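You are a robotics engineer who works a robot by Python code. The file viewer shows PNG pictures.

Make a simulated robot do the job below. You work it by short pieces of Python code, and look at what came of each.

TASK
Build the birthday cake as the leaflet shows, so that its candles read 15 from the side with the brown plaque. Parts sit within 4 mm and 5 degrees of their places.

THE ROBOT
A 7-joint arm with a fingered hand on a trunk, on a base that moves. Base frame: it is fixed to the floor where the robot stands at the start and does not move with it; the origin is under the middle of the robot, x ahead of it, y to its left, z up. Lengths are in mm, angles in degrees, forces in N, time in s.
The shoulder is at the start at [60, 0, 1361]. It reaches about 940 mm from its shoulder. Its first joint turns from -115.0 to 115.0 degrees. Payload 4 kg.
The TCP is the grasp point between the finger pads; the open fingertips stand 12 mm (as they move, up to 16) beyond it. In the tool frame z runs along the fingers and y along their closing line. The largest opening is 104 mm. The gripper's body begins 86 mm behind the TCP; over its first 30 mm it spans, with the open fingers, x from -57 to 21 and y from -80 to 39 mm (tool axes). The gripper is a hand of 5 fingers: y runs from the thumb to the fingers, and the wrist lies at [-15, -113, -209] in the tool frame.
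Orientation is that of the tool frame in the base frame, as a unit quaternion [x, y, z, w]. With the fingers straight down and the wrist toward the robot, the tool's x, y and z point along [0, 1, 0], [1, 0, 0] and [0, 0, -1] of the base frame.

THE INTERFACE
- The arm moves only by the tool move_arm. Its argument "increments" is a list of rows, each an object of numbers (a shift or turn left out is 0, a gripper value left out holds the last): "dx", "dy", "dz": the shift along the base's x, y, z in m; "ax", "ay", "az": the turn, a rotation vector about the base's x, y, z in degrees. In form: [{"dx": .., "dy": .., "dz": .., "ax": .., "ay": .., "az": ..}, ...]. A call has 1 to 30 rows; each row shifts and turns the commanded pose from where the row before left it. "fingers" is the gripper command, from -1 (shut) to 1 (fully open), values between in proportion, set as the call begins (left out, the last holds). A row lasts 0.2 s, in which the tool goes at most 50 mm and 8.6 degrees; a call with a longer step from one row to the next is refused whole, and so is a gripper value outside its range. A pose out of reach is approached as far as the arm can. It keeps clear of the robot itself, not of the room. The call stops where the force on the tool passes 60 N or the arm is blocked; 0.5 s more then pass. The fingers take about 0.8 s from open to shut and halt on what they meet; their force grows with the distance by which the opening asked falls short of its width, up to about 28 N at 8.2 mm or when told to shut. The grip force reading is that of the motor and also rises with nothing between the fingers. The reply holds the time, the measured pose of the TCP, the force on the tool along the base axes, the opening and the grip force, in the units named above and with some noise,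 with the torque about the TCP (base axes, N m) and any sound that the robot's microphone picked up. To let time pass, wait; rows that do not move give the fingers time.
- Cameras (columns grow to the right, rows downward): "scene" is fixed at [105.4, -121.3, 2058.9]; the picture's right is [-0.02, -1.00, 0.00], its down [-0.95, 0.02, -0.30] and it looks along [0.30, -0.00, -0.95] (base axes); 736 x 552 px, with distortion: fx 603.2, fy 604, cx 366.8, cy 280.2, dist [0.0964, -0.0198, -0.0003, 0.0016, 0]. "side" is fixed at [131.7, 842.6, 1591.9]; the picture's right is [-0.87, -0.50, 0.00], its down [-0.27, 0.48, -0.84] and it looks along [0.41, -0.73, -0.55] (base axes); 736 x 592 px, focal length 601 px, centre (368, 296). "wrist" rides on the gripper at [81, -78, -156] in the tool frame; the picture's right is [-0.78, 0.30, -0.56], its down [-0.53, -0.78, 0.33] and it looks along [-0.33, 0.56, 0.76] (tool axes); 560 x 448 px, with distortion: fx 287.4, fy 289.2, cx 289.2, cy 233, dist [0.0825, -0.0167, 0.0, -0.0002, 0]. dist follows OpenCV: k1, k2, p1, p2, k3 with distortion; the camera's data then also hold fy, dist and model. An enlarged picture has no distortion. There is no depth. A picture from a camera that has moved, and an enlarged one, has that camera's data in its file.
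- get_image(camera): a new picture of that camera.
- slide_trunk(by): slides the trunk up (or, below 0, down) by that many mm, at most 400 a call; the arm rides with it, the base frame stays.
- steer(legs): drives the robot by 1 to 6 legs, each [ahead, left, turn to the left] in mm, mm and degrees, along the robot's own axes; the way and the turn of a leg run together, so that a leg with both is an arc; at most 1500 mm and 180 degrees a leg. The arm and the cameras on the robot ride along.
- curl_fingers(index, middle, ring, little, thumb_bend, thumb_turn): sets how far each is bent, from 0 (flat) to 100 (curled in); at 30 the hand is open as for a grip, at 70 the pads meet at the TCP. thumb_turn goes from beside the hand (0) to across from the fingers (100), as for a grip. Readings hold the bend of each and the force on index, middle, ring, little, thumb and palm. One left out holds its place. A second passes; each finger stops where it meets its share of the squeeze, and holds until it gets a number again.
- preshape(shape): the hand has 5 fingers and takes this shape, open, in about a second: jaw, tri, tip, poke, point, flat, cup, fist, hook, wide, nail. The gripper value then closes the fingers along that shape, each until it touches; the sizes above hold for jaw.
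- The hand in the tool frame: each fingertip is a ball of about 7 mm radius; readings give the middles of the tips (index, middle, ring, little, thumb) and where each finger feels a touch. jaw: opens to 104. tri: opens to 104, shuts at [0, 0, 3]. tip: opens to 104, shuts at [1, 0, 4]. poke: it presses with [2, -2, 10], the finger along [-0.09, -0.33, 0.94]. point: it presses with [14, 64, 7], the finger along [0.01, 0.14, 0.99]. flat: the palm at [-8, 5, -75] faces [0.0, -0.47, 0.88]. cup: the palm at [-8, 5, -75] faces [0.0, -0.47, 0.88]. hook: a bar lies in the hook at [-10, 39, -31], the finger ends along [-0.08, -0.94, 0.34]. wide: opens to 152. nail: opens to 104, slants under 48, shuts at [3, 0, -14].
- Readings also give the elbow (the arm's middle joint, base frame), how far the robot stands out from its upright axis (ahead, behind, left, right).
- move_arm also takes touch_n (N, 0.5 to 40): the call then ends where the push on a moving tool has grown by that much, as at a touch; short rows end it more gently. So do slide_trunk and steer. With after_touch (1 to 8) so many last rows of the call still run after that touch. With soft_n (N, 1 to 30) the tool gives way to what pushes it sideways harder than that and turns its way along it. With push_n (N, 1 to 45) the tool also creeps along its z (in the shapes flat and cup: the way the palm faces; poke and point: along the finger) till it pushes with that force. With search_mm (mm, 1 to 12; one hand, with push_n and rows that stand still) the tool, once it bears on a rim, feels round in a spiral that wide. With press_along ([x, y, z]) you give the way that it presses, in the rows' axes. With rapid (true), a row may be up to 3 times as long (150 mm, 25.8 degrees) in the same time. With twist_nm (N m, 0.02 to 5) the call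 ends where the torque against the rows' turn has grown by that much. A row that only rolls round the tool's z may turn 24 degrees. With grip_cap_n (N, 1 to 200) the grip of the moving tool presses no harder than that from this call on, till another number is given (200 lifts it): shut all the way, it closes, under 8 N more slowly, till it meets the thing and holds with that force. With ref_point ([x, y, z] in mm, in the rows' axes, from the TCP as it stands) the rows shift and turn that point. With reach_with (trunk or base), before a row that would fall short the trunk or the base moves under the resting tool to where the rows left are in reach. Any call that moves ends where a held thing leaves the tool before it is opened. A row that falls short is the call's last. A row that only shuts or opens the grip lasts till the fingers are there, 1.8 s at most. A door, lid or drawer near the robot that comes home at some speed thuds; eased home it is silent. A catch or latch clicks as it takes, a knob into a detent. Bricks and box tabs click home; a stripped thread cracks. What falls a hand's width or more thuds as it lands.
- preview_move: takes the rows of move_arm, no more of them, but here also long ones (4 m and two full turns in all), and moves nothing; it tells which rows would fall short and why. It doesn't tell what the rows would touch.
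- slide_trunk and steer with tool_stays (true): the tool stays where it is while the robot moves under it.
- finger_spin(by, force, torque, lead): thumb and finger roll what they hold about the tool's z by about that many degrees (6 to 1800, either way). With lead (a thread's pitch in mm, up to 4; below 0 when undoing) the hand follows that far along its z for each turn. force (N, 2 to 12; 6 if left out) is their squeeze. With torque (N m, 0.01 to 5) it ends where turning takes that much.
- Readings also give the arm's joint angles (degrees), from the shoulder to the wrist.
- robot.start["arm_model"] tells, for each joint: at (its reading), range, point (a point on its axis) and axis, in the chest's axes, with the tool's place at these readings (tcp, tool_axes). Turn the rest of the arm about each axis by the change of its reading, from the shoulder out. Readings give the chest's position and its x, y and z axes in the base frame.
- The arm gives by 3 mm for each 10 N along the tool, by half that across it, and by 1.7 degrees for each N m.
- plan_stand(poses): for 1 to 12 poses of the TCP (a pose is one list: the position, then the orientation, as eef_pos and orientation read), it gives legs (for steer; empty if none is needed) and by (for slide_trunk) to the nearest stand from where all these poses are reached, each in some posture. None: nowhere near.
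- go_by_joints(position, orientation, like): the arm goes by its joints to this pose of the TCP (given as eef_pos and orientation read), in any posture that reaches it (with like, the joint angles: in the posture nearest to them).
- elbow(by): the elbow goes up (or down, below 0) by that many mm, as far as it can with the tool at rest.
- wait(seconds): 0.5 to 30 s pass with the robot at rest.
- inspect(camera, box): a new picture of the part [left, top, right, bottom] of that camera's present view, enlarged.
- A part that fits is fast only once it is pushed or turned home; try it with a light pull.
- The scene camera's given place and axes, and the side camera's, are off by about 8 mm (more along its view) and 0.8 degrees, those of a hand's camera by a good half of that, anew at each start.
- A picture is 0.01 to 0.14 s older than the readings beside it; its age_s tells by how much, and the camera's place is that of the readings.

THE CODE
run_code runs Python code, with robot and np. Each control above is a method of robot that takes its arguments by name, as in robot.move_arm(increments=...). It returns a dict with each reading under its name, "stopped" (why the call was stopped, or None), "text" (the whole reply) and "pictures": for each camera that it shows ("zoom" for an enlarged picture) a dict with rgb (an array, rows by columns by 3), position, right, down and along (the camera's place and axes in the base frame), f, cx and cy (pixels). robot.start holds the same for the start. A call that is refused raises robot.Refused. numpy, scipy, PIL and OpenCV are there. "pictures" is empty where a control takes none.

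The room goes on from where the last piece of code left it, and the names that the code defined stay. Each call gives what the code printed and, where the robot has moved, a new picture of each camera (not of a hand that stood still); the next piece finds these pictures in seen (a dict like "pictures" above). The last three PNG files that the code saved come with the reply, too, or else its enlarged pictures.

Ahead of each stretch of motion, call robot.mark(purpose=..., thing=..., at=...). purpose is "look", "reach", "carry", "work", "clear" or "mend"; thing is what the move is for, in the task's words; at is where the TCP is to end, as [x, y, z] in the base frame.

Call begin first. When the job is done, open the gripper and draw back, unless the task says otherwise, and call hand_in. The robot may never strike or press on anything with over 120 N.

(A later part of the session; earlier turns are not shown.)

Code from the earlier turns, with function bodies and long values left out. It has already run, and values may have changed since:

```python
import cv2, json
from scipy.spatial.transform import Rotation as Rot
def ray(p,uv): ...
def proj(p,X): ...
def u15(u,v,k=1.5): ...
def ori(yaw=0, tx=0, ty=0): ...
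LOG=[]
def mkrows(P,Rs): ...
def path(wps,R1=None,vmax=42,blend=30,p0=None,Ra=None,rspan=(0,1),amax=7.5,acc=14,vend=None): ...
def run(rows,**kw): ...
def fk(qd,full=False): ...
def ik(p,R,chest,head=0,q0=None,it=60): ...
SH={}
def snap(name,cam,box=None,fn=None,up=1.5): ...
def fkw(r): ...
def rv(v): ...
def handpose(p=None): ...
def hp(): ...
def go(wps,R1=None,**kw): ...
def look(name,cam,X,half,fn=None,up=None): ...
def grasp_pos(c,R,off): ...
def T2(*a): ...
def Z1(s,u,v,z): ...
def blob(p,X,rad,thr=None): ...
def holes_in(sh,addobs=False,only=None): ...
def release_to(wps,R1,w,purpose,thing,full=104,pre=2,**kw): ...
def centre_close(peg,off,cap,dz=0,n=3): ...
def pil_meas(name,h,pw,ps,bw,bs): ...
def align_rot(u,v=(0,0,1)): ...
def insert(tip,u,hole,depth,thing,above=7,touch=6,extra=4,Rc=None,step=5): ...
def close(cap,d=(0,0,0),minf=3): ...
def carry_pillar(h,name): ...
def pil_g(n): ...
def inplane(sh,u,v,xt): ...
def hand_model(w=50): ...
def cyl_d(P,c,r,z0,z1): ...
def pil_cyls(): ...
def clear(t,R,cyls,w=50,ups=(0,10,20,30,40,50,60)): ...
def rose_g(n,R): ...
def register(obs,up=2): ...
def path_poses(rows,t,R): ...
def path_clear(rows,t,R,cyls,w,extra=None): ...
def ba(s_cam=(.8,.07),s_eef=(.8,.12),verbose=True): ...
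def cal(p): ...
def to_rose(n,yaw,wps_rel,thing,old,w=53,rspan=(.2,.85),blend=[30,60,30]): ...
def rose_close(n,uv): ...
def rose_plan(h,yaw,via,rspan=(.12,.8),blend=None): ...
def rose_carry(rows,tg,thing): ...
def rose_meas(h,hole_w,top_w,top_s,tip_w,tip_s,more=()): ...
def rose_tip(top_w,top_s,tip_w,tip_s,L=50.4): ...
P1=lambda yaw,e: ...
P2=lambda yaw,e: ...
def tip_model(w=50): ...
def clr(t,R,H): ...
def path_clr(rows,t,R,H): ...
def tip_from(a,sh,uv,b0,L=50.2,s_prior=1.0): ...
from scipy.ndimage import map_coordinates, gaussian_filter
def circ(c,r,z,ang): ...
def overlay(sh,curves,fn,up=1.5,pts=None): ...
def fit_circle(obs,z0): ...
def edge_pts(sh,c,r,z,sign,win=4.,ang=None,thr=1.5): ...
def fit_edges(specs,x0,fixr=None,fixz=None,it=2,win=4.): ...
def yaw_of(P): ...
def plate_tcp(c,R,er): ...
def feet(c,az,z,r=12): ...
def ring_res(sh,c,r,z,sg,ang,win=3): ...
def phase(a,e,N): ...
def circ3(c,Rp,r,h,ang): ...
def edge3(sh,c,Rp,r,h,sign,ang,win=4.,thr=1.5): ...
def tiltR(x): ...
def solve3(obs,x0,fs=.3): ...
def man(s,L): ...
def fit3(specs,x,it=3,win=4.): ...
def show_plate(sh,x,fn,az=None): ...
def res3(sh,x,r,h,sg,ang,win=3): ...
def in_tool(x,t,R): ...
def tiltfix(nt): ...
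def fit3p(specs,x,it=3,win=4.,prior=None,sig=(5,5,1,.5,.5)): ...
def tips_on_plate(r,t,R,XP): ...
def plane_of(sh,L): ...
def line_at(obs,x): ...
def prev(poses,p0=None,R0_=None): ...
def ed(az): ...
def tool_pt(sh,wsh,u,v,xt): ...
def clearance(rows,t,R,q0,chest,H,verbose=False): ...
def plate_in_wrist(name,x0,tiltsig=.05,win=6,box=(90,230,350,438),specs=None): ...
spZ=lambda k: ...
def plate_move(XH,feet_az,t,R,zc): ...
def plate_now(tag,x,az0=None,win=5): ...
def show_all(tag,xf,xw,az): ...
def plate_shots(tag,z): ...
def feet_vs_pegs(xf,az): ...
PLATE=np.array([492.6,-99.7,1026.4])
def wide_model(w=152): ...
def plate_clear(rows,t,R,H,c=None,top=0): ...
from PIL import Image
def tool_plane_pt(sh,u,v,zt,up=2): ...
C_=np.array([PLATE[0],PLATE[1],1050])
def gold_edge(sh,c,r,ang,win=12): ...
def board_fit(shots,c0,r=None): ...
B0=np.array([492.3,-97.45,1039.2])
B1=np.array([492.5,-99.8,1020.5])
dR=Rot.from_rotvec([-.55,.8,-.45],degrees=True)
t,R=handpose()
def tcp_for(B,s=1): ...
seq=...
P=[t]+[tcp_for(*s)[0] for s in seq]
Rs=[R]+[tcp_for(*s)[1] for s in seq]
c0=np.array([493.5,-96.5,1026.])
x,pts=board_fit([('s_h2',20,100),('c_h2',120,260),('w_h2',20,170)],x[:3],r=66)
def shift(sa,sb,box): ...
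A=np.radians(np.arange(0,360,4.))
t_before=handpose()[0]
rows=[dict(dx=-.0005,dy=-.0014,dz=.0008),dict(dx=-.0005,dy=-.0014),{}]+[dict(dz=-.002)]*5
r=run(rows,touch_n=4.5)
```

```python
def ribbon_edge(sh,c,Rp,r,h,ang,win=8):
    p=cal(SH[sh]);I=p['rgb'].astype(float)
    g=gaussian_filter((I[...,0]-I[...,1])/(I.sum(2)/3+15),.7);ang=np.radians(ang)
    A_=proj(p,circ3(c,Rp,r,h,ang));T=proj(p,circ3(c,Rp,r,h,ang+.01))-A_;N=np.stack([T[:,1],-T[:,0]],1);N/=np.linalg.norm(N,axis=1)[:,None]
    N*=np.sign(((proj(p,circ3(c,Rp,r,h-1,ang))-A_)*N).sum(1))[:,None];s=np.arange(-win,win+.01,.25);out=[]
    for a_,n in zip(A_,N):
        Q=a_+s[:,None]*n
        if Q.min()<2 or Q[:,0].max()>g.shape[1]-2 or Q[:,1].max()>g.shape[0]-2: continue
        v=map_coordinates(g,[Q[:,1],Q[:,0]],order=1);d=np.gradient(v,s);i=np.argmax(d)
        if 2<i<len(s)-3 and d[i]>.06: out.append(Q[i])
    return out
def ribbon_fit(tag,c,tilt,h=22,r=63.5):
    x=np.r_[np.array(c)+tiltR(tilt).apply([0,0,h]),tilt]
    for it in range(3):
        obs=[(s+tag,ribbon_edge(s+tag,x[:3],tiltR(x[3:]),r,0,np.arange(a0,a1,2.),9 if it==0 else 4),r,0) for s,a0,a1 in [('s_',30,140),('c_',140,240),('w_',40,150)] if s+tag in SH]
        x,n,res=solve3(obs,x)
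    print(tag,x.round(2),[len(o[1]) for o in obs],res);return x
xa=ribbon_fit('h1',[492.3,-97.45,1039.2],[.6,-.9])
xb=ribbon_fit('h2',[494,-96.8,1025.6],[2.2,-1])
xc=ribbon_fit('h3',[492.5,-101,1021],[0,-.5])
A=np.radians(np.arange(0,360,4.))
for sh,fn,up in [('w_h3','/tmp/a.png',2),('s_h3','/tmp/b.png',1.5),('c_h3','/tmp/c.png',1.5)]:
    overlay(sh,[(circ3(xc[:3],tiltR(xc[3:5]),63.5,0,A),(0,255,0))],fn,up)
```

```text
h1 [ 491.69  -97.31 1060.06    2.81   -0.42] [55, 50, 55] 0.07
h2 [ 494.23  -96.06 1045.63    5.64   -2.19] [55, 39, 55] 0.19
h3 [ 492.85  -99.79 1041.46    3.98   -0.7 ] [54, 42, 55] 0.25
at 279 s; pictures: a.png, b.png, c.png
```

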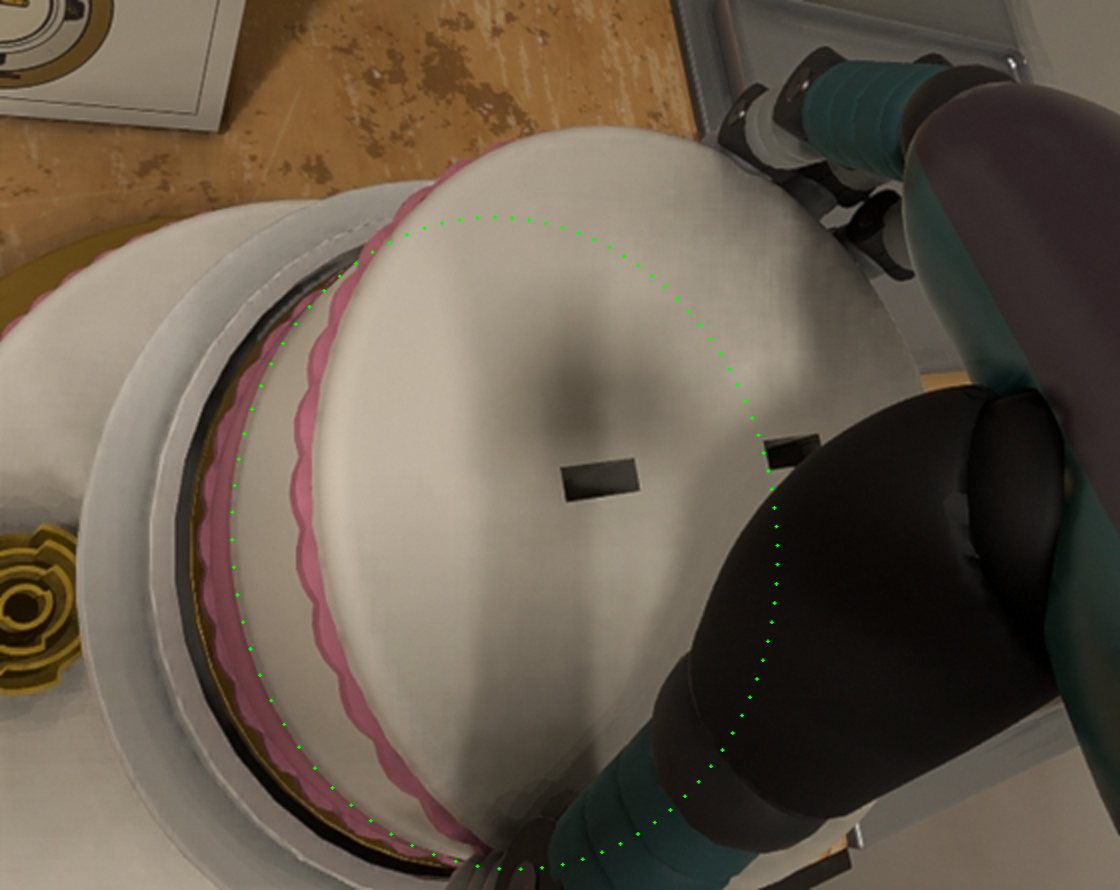

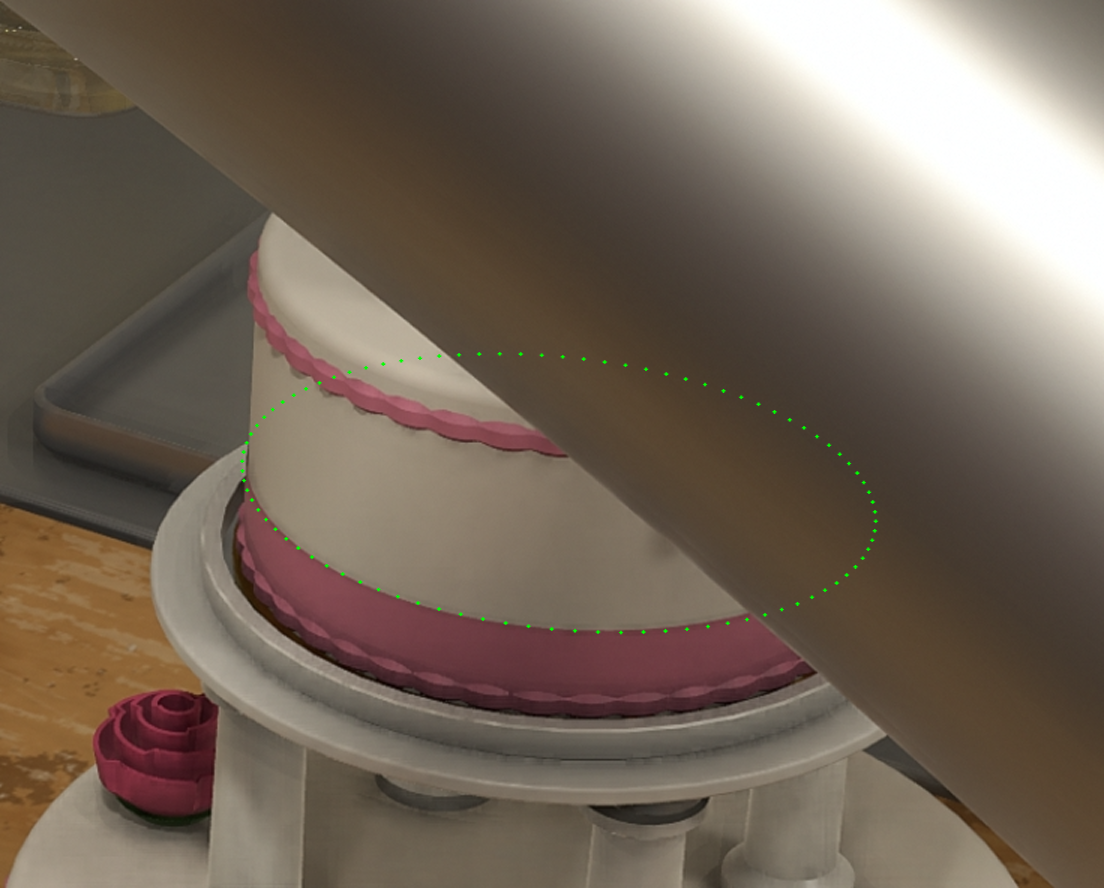

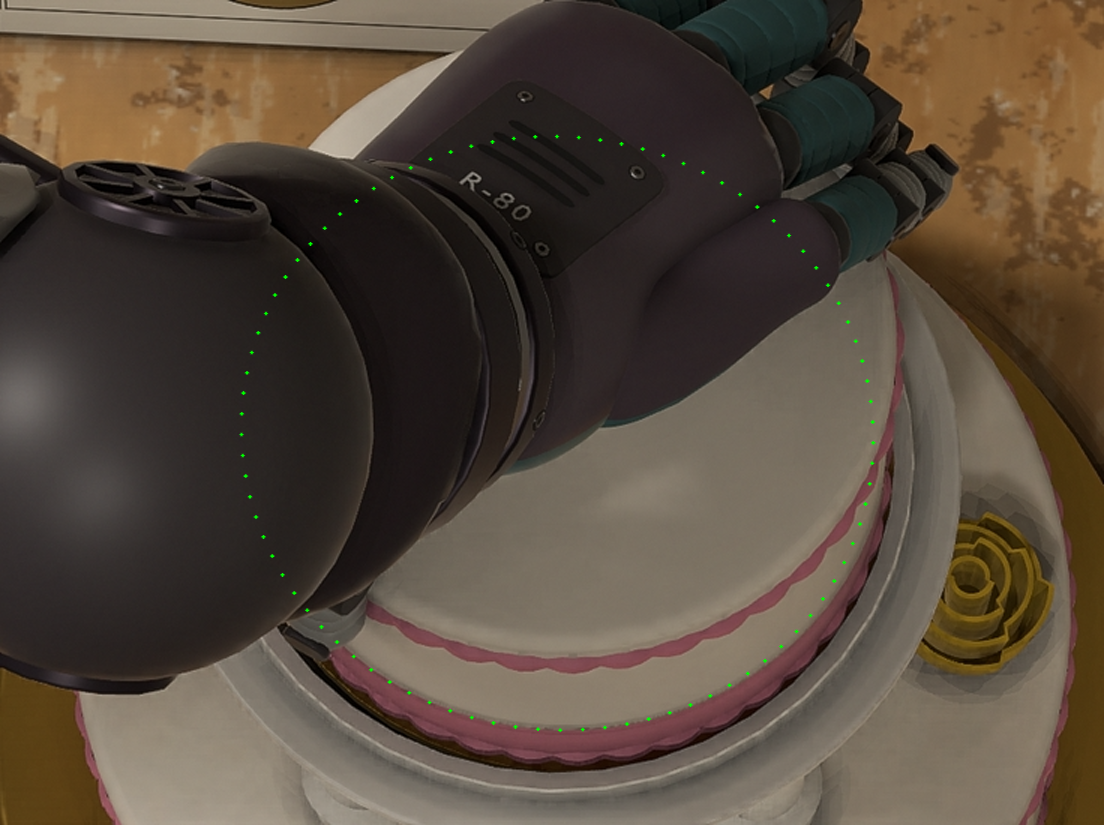

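```python
def ribbon_fit2(tag,x,r,views):
    for it in range(3):
        obs=[(s+tag,ribbon_edge(s+tag,x[:3],tiltR(x[3:]),r,0,np.arange(a0,a1,2.),7 if it==0 else 4),r,0) for s,a0,a1 in views if s+tag in SH]
        x,n,res=solve3(obs,x)
    print(tag,r,x.round(2),[len(o[1]) for o in obs],res);return x
V=[('s_',30,135),('c_',140,240)]
for r_ in (63.5,64,64.5):
    for tag,x in (('h1',xa),('h3',xc)): ribbon_fit2(tag,x,r_,V)
snap('w_h3z','wrist',[220,240,380,368],'/tmp/a.png',2)
snap('w_leaf','wrist',[30,20,230,190],'/tmp/b.png',2);
```

```text
h1 63.5 [ 491.88  -97.58 1059.8     2.9    -0.56] [53, 50] 0.08
h3 63.5 [ 491.85 -101.47 1042.67    1.74    0.54] [53, 50] 0.07
h1 64 [ 492.08  -97.79 1061.15    1.83   -0.86] [52, 50] 0.06
h3 64 [ 492.05 -101.72 1044.05    0.6     0.25] [52, 50] 0.07
h1 64.5 [ 492.3   -98.03 1062.53    0.72   -1.22] [51, 50] 0.06
h3 64.5 [ 492.27 -101.99 1045.44   -0.54   -0.06] [51, 50] 0.07
at 279 s; pictures: a.png, b.png
```

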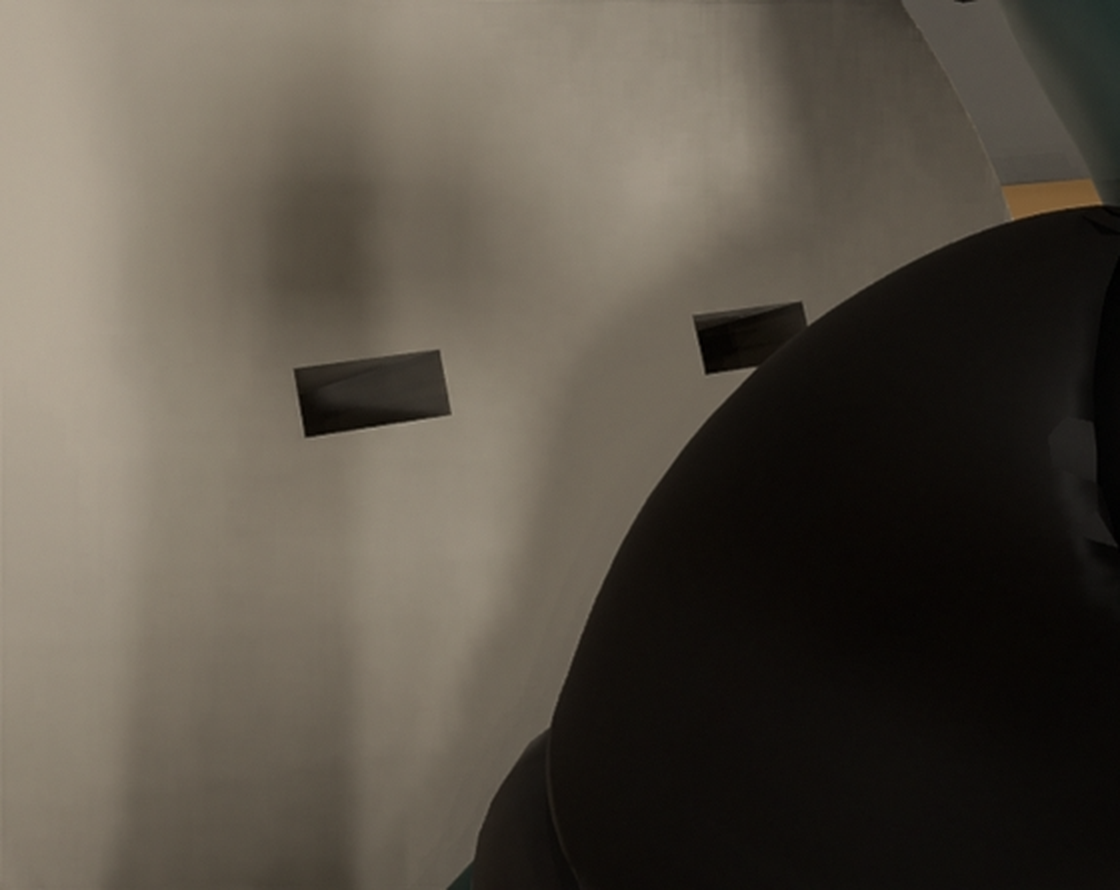

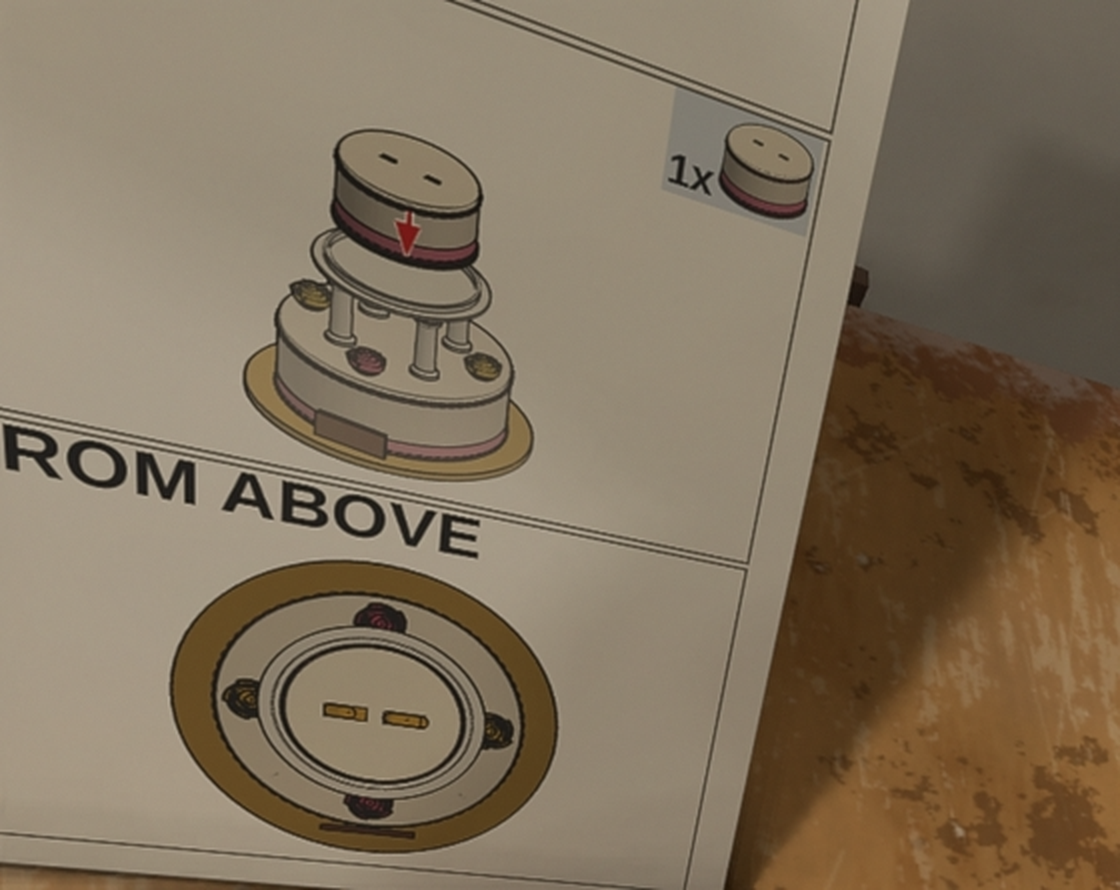

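```python
zt=1094
a=np.array([Z1('w_h3z',*q,zt) if False else None for q in []])
def zpt(sh,u,v,z,up):
    o,d=ray(cal(SH[sh]),u15(u,v,up));return o+d*(z-o[2])/d[2]
a=np.array([zpt('w_h3z',*q,zt,2) for q in [(294,369),(439,350),(451,414),(305,437)]]);b=np.array([zpt('w_h3z',*q,zt,2) for q in [(693,315),(802,302),(706,375)]])
ca=a.mean(0);cb=(b[1]+b[2])/2;d=ca-cb;print(ca,cb,np.linalg.norm(d),np.degrees(np.arctan2(d[1],d[0])))
rows=[dict(dx=.0004,dy=.0014,dz=-.0005)]+[dict(dz=-.0012)]*4
r=run(rows,touch_n=4.5)
print(r['text'])
look('s_h4','side',C_,110,'/tmp/b.png')
look('c_h4','scene',C_,110,'/tmp/c.png');
ribbon_fit2('h4',xc+[0,-1,3,-4,0],64.5,V);
```

```text
[ 494.11  -78.89 1094.  ] [ 491.79 -119.74 1094.  ] 40.919249502228084 86.7519985281824
t 280.3 pos [495.5, -98.6, 1077.6] rpy [ -0.87  -0.21 -37.43] F [-0.9, -0.9, -1.2] T [-0.22, -0.13, -0.01] w 124.4 gf 25.4 ff [13.4, 7.0, 4.3, 0.0, 24.0, 0.0] STOP stopped in row 5: the force on the tool changed by as much as was asked; the commanded pose now lies on the row's line, as far along as the tool got
    ['touch: [[5.9, 63.5, -14.2], [-11.1, 63.9, -2.3], [-26.5, 60.7, -5.8], -, [0.4, -63.7, -13.2]]', "joints allow a turn about the tool's z of: [40.0, -120.0]", "stopped in row 5: the force on the tool changed by as much as was asked; the commanded pose now lies on the row's line, as far along as the tool got"]
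time: 280.3
eef_pos: [495.5, -98.6, 1077.6]
orientation: [0.897, 0.443, -0.006, 0.005]
ft_force: [-0.9, -0.9, -1.2]
ft_torque: [-0.22, -0.13, -0.01]
gripper_width: 124.4
gripper_force: 25.4
shape: wide
bend: [26.0, 25.0, 27.0, 22.0, 0.0, 98.0]
finger forces: [13.4, 7.0, 4.3, 0.0, 24.0, 0.0]
fingertips: [[6.0, 67.1, -4.0], [-11.3, 67.7, -1.8], [-27.3, 65.7, -1.3], [-43.1, 63.4, -23.6], [0.7, -69.0, -3.8]]
touch: [[5.9, 63.5, -14.2], [-11.1, 63.9, -2.3], [-26.5, 60.7, -5.8], -, [0.4, -63.7, -13.2]]
joint angles: [8.3, 65.8, -73.4, 93.1, -77.5, -56.6, 106.6]
elbow: [421.7, 299.4, 1389.0]
joints allow a turn about the tool's z of: [40.0, -120.0]
trunk travel left (down, up): [-824.0, 166.0]
robot x, y, heading: [43.1, 343.7, -0.1]
stands out: [520.0, 276.0, 276.0, 524.0]
chest position: [47.5, 343.5, 1243.1]
chest axes: [[1.0, -0.0024, -0.0017], [0.0024, 1.0, 0.0006], [0.0017, -0.0006, 1.0]]
stopped in row 5: the force on the tool changed by as much as was asked; the commanded pose now lies on the row's line, as far along as the tool got
h4 64.5 [ 492.61 -100.99 1045.15   -0.91   -0.23] [51, 50] 0.06
at 280 s; pictures: scene, wrist, side, b.png, c.png
```

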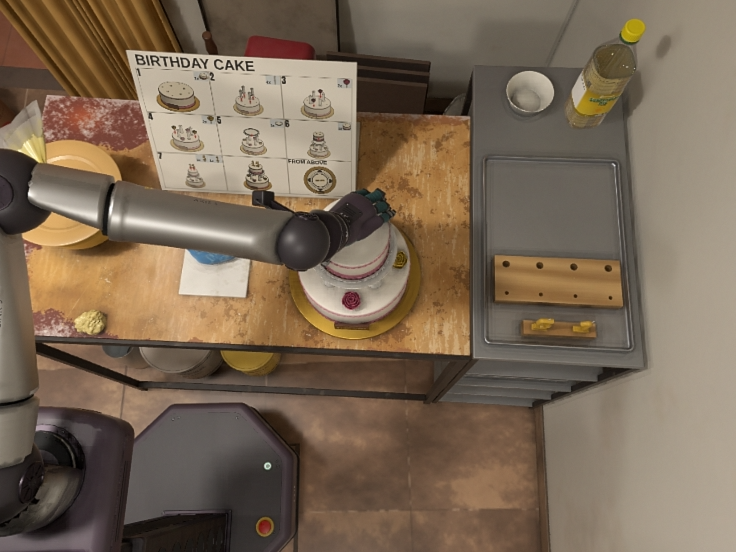

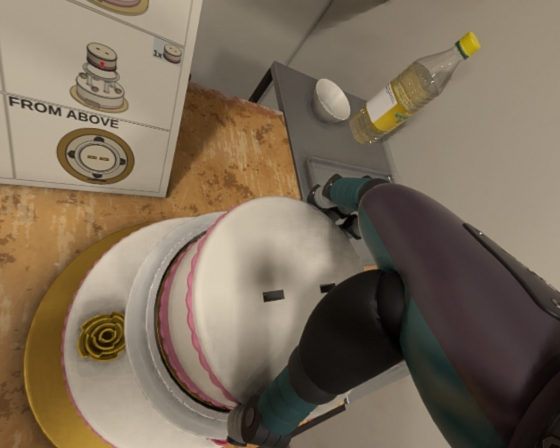

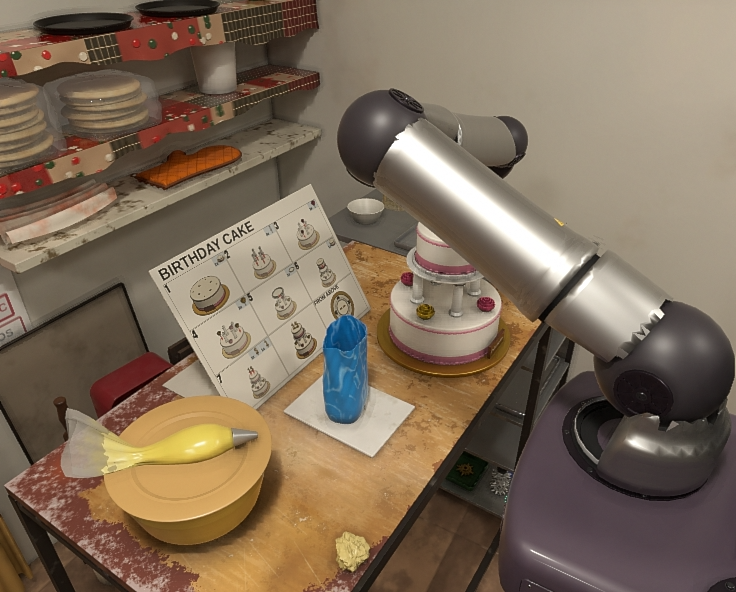

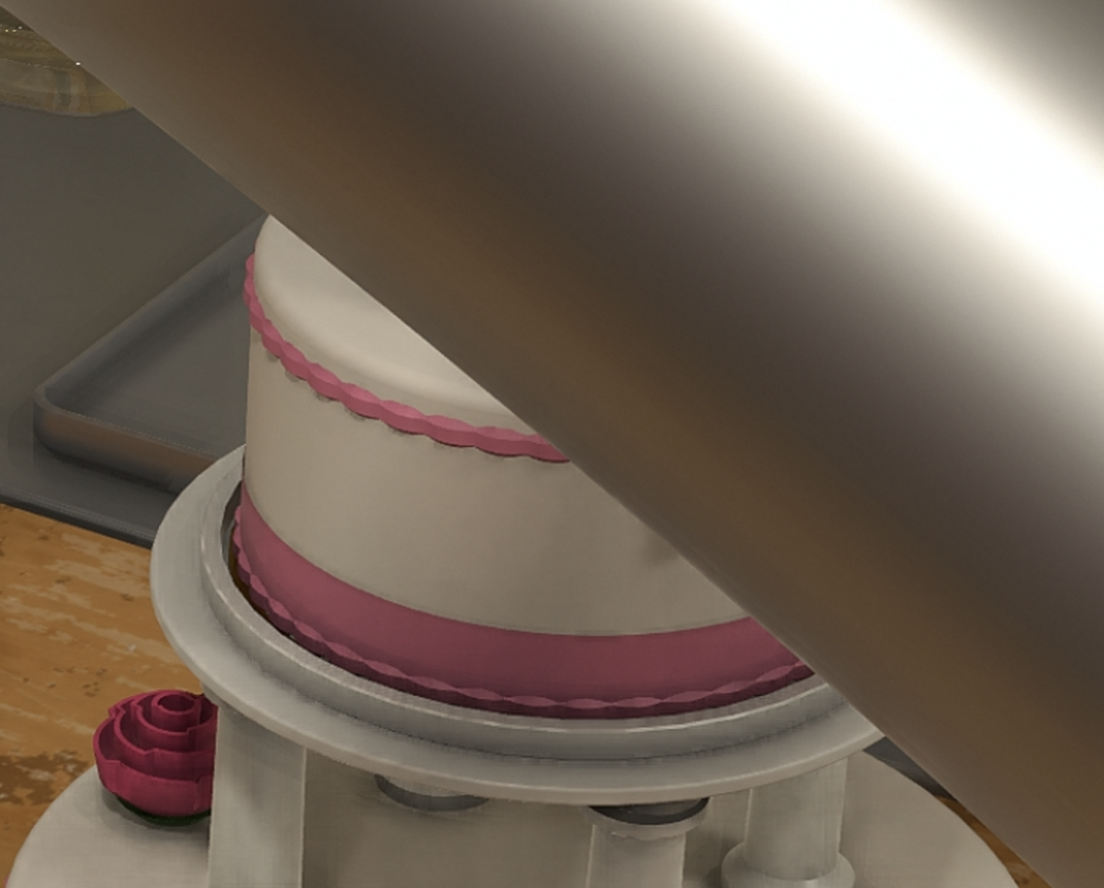

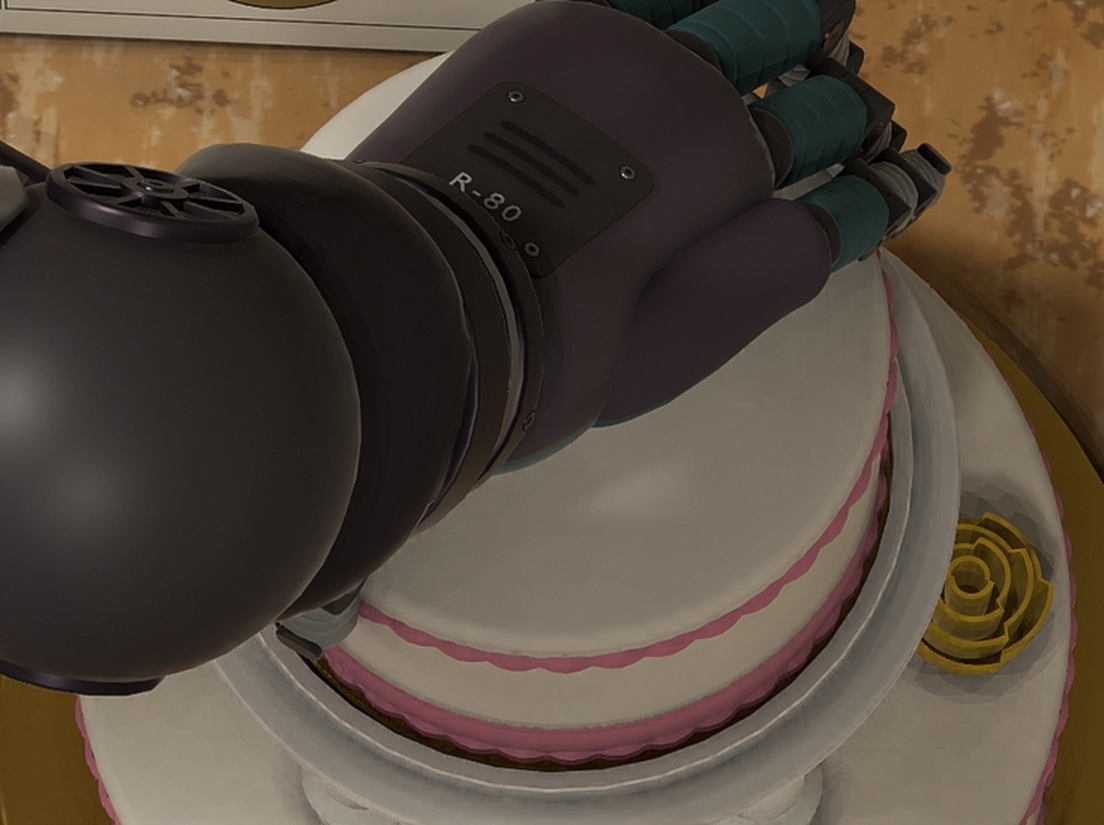

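```python
CC=np.array([369,-508,905.])
look('c_k0','scene',CC,75,'/tmp/a.png')
look('s_k0','side',CC,110,'/tmp/b.png')
print([k for k in SH if 'cand' in k or k.startswith('s_k') or 'rack' in k]); print(list(SH.keys()))
```

```text
['z_rack', 's_rack', 'w_rack', 'w1_rack', 'w2_rack', 's_k0']
['z_cake', 'z_rack', 'z_top', 'z_plate', 's_cake', 's_rack', 's_top', 's_plate', 'w_rack', 'w0', 'w1', 'w1_rack', 'w1_cake', 'w1_tab', 'w1_tab2', 'w1_plate', 's1_hand', 'w1b', 'w2', 'w2_rack', 's2_hand', 'z2_hand', 'w2_L', 'w2_R', 'w2_C', 'w2_plate', 'w2_tab', 's2_tips', 'z2_tips', '_w', '_b', 'w3', 's3', 'z3', 'w3_b', 'w3_plate', 'w4', 's4', 'w5', 's5', 'z5', 'w5_b', 'w6', 's6', 's6b', 'w6b', 's7', 's7b', 'w8', 's8', 'w9', 'w10', 's10', 'w11', 's11', 'w12', 'w13', 'w14', 's14', 's15', 'w16', 'w16_plate', 'w17', 's17', 's18', 's18r', 'w19', 's19', 'w20a', 'w20', 'w21', 's21', 'w22', 's22', 'z22', 'w22_b', 'w23', 's23', 'wg', 'sg', 'wh', 'sh', 's25', 'zh', 'wL_top', 'wL_far', 's26', 'z26', 's27', 'w27', 'z27', 's28', 'z28', 's28h', 's28bag', 'z28bag', 'w28bag', 'w29', 's29', 'z29', 'w30', 's30', 'z30', 'z31', 'w31', 'z31b', 'w32', 's32', 'z32', 's33', 'z33', 's33w', 's34', 'z34', 's35', 'z35', 's36', 'z37', 's37', 'zP', 'sP', 'sPf', 'w_pl0', 's_pl0', 'z_pl0', 'w_pl1', 'z_now', 's_now', 'sP2', 'zP2', 'sP2f', 'w_pl2', 's_pl2', 'w_pl3', 's_pl3', 'z_pl3', 's_pl4', 'z_pl4', 'w_pl4', 's_pl5', 'w_pl5', 's_pl6', 'w_pl6', 's_pl7', 'w_pl7', 's_pl8', 'w_pl8', 's_pl9', 'w_pl9', 's_pl10', 'w_pl10', 's_pl11', 'w_pl11', 'z_pl11', 's_pl12', 'w_pl12', 's_pl13', 'w_pl13', 's_pl14', 'w_pl14', 's_pl15', 'w_pl15', 's_pl16', 'w_pl16', 'z_pl16', 'z_tr', 's_tr', 'w_tr', 's_x', 'z_pl17', 'w_pl18', 's_pl18', 'z_pl18', 'w_pl19', 'z_pl20', 'w_pl20', 'z_pl21', 'w_pl21', 's_pl21', 'z_pl22', 'w_pl22', 's_pl22', 's_c1',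 'z_pl23', 'w_pl23', 's_pl23', 'z_pl24', 'w_pl24', 's_pl24', 'z_pl25', 'w_pl25', 's_pl25', 'z_pl26', 'w_pl26', 's_pl26', 'z_pl27', 'w_pl27', 's_pl27', 'z_t1', 's_t1', 'z_pl28', 'w_pl28', 's_pl28', 'z_t2', 's_t2', 's_t3', 's_c2', 's_t4', 'z_t4', 'w_t4', 'c_w', 'c_s', 'c_sc', 'c_s2', 'w_g1', 's_g1', 'c_g1', 'w_g1z', 'w_g2z', 's_g2', 'w_h1z', 'w_h1', 's_h1', 'c_h1', 'w_h2', 's_h2', 'c_h2', 'w_h3', 's_h3', 'c_h3', 'w_h3z', 'w_leaf', 's_h4', 'c_h4', 'c_k0', 's_k0']
at 280 s; pictures: a.png, b.png
```

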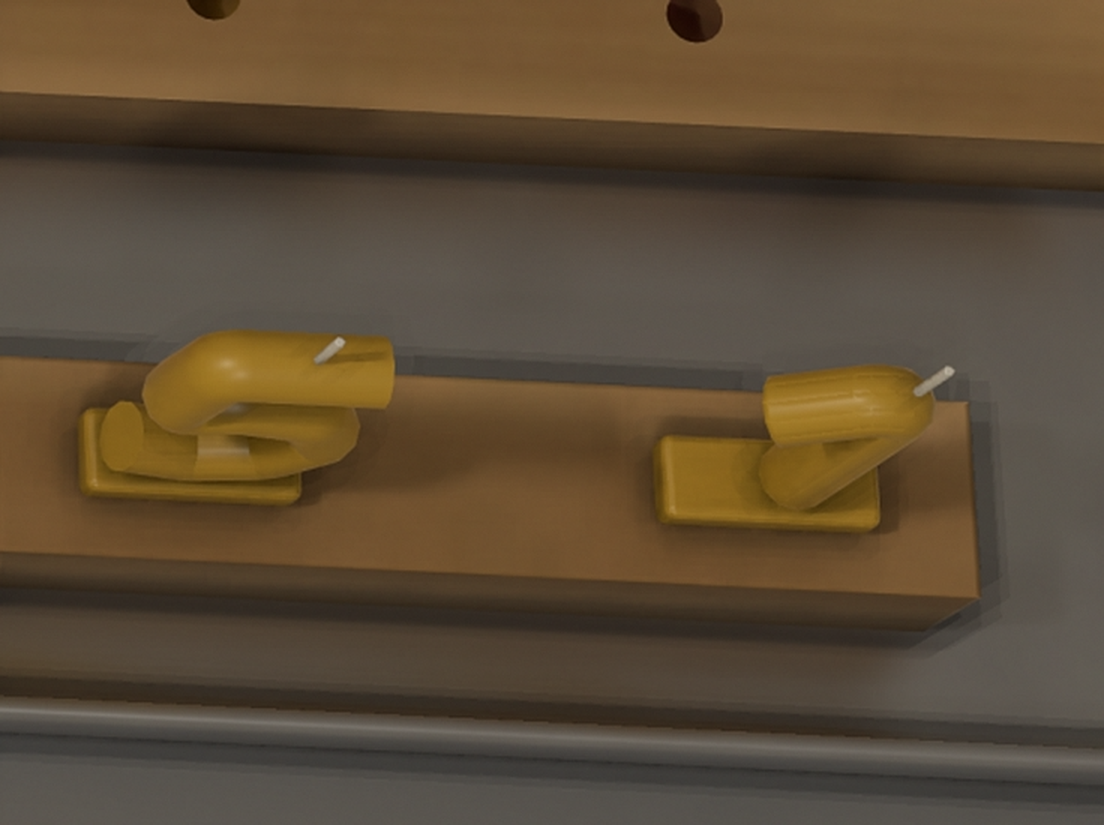

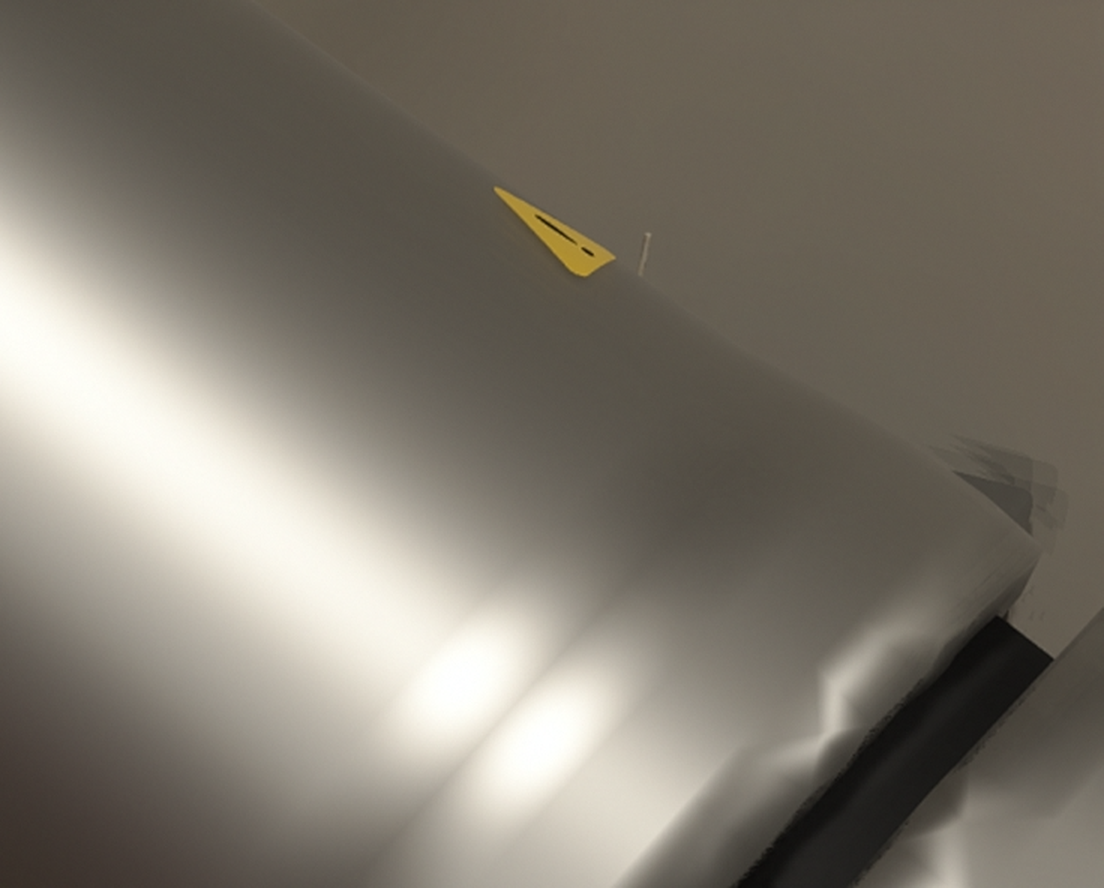

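```python
uy=np.array([np.sin(np.radians(3.5)),np.cos(np.radians(3.5)),0]) # along the rack, to the left
ux=np.array([uy[1],-uy[0],0])
def rectify(sh,O,u,v,W,H,s=8):
    p=cal(SH[sh]);a,b=np.meshgrid((np.arange(W*s)/s-W/2),(H/2-np.arange(H*s)/s))
    X=O+a[...,None]*u+b[...,None]*v;uv=proj(p,X.reshape(-1,3)).reshape(H*s,W*s,2).astype(np.float32)
    return cv2.remap(p['rgb'],uv[...,0],uv[...,1],cv2.INTER_CUBIC)
O=np.array([369.3,-508.2,900.])
ims=[]
for sh in SH:
    if sh.startswith('_'): continue
    p=cal(SH[sh]);H_,W_=p['rgb'].shape[:2]
    Q=np.array([O+uy*60+[0,0,40],O-uy*60+[0,0,40],O+uy*60-[0,0,35],O-uy*60-[0,0,35]])
    if ((Q-p['position'])@p['along']).min()<30: continue
    uv=proj(p,Q)
    if uv.min()>0 and uv[:,0].max()<W_ and uv[:,1].max()<H_:
        ar=cv2.contourArea(uv[[0,1,3,2]].astype(np.float32));ims.append((ar,sh))
ims.sort(reverse=True);print(ims[:12])
Image.fromarray(np.vstack([np.hstack([rectify(s,O,-uy,np.array([0,0,1.]),130,90,5) for _,s in ims[k:k+2]]) for k in (0,2)])).save('/tmp/a.png')
```

```text
[(22077.934765948914, 's_k0'), (13818.0753280489, 'w_rack'), (12842.144550774712, 's33w'), (11711.627216036897, 'z_rack'), (10276.59828157723, 's_rack'), (2430.998280264903, 's2_hand'), (2385.783440103871, 'w0'), (841.2107584867626, 'w_pl25'), (811.0333825295093, 'w_pl26'), (802.832635019091, 'w_pl27'), (802.7399822425796, 'w_pl28'), (775.3305128631182, 'w1_rack')]
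at 280 s; pictures: a.png
```

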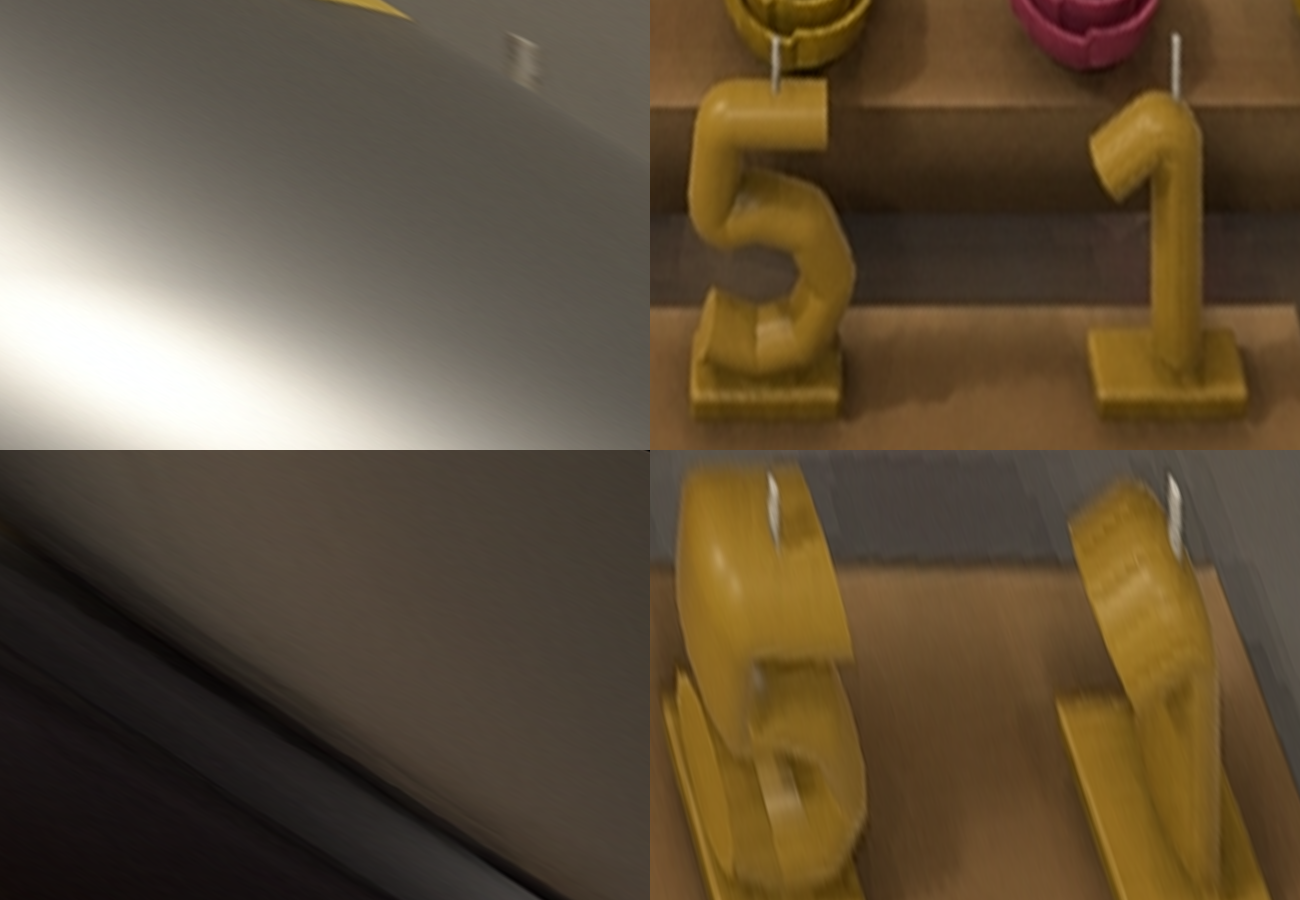

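```python
print([ (j['range']) for j in robot.start['arm_model']['joints']] if 'joints' in robot.start['arm_model'] else robot.start['arm_model'])
# earlier stands and postures
seen_=set()
for L in LOG:
    k=tuple(np.round(L['robot x, y, heading']).tolist()) if 'robot x, y, heading' in L else None
    if k not in seen_: seen_.add(k);print(L['time'],k,L['eef_pos'],L['joint angles'],L['elbow'])
```

```text
{'at': [105.8, 57.32, 16.33, 76.33, 28.42, 55.35, -114.31], 'range': [[-112.0, 112.0], [-18.0, 155.0], [-147.0, 147.0], [2.0, 152.0], [-164.0, 164.0], [-115.0, 115.0], [-172.0, 172.0]], 'point': [[60.4, 1.8, -99.9], [60.4, 1.9, 0.1], [36.3, -83.0, 56.9], [-19.8, -281.2, 189.5], [-11.8, -365.4, 116.0], [5.2, -544.2, -40.2], [47.3, -544.3, -96.1]], 'axis': [[-0.0003, -0.0014, -1.0], [0.9622, -0.2724, 0.0001], [-0.2291, -0.8091, 0.5412], [0.9648, -0.115, 0.2365], [0.0713, -0.7512, -0.6562], [0.7281, -0.4105, 0.549], [0.6014, -0.0019, -0.799]], 'slides': [False, False, False, False, False, False, False], 'tcp': [118.5, -529.7, -249.5], 'tool_axes': [[0.0, 1.0, -0.0024], [1.0, 0.0, -0.0005], [-0.0005, -0.0024, -1.0]]}
0.9 (-1.0, 2.0, -0.0) [117.5, -532.7, 1110.3] [105.8, 57.3, 16.3, 76.2, 28.4, 55.5, -114.3] [-20.1, -279.6, 1549.5]
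7.4 (-1.0, -227.0, -0.0) [449.7, -572.5, 1200.0] [62.9, 32.9, 15.9, 103.0, 43.7, 22.1, -79.6] [145.2, -399.8, 1655.4]
257.4 (43.0, 344.0, -0.0) [644.7, 574.3, 1125.7] [-58.5, 56.0, -69.1, 90.0, -87.4, -61.0, 99.9] [258.1, 592.3, 1435.7]
at 280 s; pictures: none, as the robot has not moved
```

```python
Rc=ori(-3.4)
t,R=handpose();ch=np.array(LOG[-1]['chest position']);q0=LOG[-1]['joint angles']
K1=np.array([367,-544,914.]);S1=np.array([494,-77,1141.])
for bx,by in [(0,-106),(-30,-106),(0,-40),(0,30),(0,-200)]:
    sh=np.array([bx-43.1,by-343.7,0])
    p0=t+[0,0,50]+sh
    r1=path([K1+[0,0,60],K1],Rc,p0=p0,Ra=R,rspan=(0,.7))
    r2=path([K1+[0,0,80],[420,-330,1190],S1+[0,0,50],S1],Rc,p0=K1,Ra=Rc,blend=60)
    out=[]
    q_=np.array(q0);tt=t+sh;RR=R
    for rows in ([dict(dz=.025)]*2+r1,r2):
        mx=0
        for rw in rows:
            tt=tt+1000*np.array([rw.get(k,0) for k in('dx','dy','dz')]);RR=Rot.from_rotvec([rw.get(k,0) for k in('ax','ay','az')],degrees=True)*RR
            q_,e=ik(tt,RR,ch+sh,0,q_);mx=max(mx,e)
        out.append((q_.round(0),round(mx,1),(fk(q_,True)[2][3]+ch+sh).round(0)))
    print((bx,by),out)
    big=[dict(dz=.05),dict(zip(('dx','dy','dz'),(K1-p0)/1000),az=34),dict(dz=.08),dict(zip(('dx','dy','dz'),(S1+[0,0,50]-K1-[0,0,80])/1000)),dict(dz=-.05)]
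    print('   ',robot.preview_move(increments=big)['text'].split('\n')[0:3])
```

```text
(0, -106) [(array([ 30.,  79., -57.,  89., -67., -75.,  57.]), np.float64(0.0), array([ 362., -276., 1309.])), (array([-70.,  63., -98., 123., -85., -60., 120.]), np.float64(0.0), array([ 170.,  190., 1400.]))]
    ['every row is in reach', 'fingertips at the last pose, as now bent (base frame): [[605.0, 374.0, 1144.0], [604.0, 357.0, 1142.0], [600.0, 342.0, 1143.0], [597.0, 326.0, 1164.0], [467.0, 377.0, 1145.0]]']
(-30, -106) [(array([ 28.,  80., -57.,  86., -67., -73.,  60.]), np.float64(0.0), array([ 339., -266., 1306.])), (array([-67.,  61., -93., 118., -86., -56., 122.]), np.float64(0.0), array([ 156.,  177., 1413.]))]
    ['every row is in reach', 'fingertips at the last pose, as now bent (base frame): [[635.0, 374.0, 1144.0], [634.0, 357.0, 1142.0], [630.0, 342.0, 1143.0], [627.0, 326.0, 1164.0], [497.0, 377.0, 1145.0]]']
(0, -40) [(array([ 39.,  83., -58.,  74., -70., -75.,  63.]), np.float64(0.0), array([ 336., -255., 1288.])), (array([-59.,  58., -95., 123., -84., -61., 108.]), np.float64(0.0), array([ 219.,  216., 1427.]))]
    ['every row is in reach', 'fingertips at the last pose, as now bent (base frame): [[605.0, 308.0, 1144.0], [604.0, 291.0, 1142.0], [600.0, 276.0, 1143.0], [597.0, 260.0, 1164.0], [467.0, 311.0, 1145.0]]']
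(0, 30) [(array([ 49.,  87., -59.,  54., -73., -74.,  73.]), np.float64(0.0), array([ 294., -232., 1259.])), (array([-45.,  54., -91., 120., -84., -63.,  99.]), np.float64(0.0), array([ 266.,  231., 1449.]))]
    ['every row is in reach', 'fingertips at the last pose, as now bent (base frame): [[605.0, 238.0, 1144.0], [604.0, 221.0, 1142.0], [600.0, 206.0, 1143.0], [597.0, 190.0, 1164.0], [467.0, 241.0, 1145.0]]']
(0, -200) [(array([ 18.,  75., -56., 107., -62., -74.,  49.]), np.float64(0.0), array([ 386., -304., 1331.])), (array([-83.,  69., -99., 120., -89., -58., 139.]), np.float64(0.0), array([ 102.,  128., 1365.]))]
    ['every row is in reach', 'fingertips at the last pose, as now bent (base frame): [[605.0, 468.0, 1144.0], [604.0, 451.0, 1142.0], [600.0, 436.0, 1143.0], [597.0, 420.0, 1164.0], [467.0, 471.0, 1145.0]]']
at 280 s; pictures: scene, wrist, side
```

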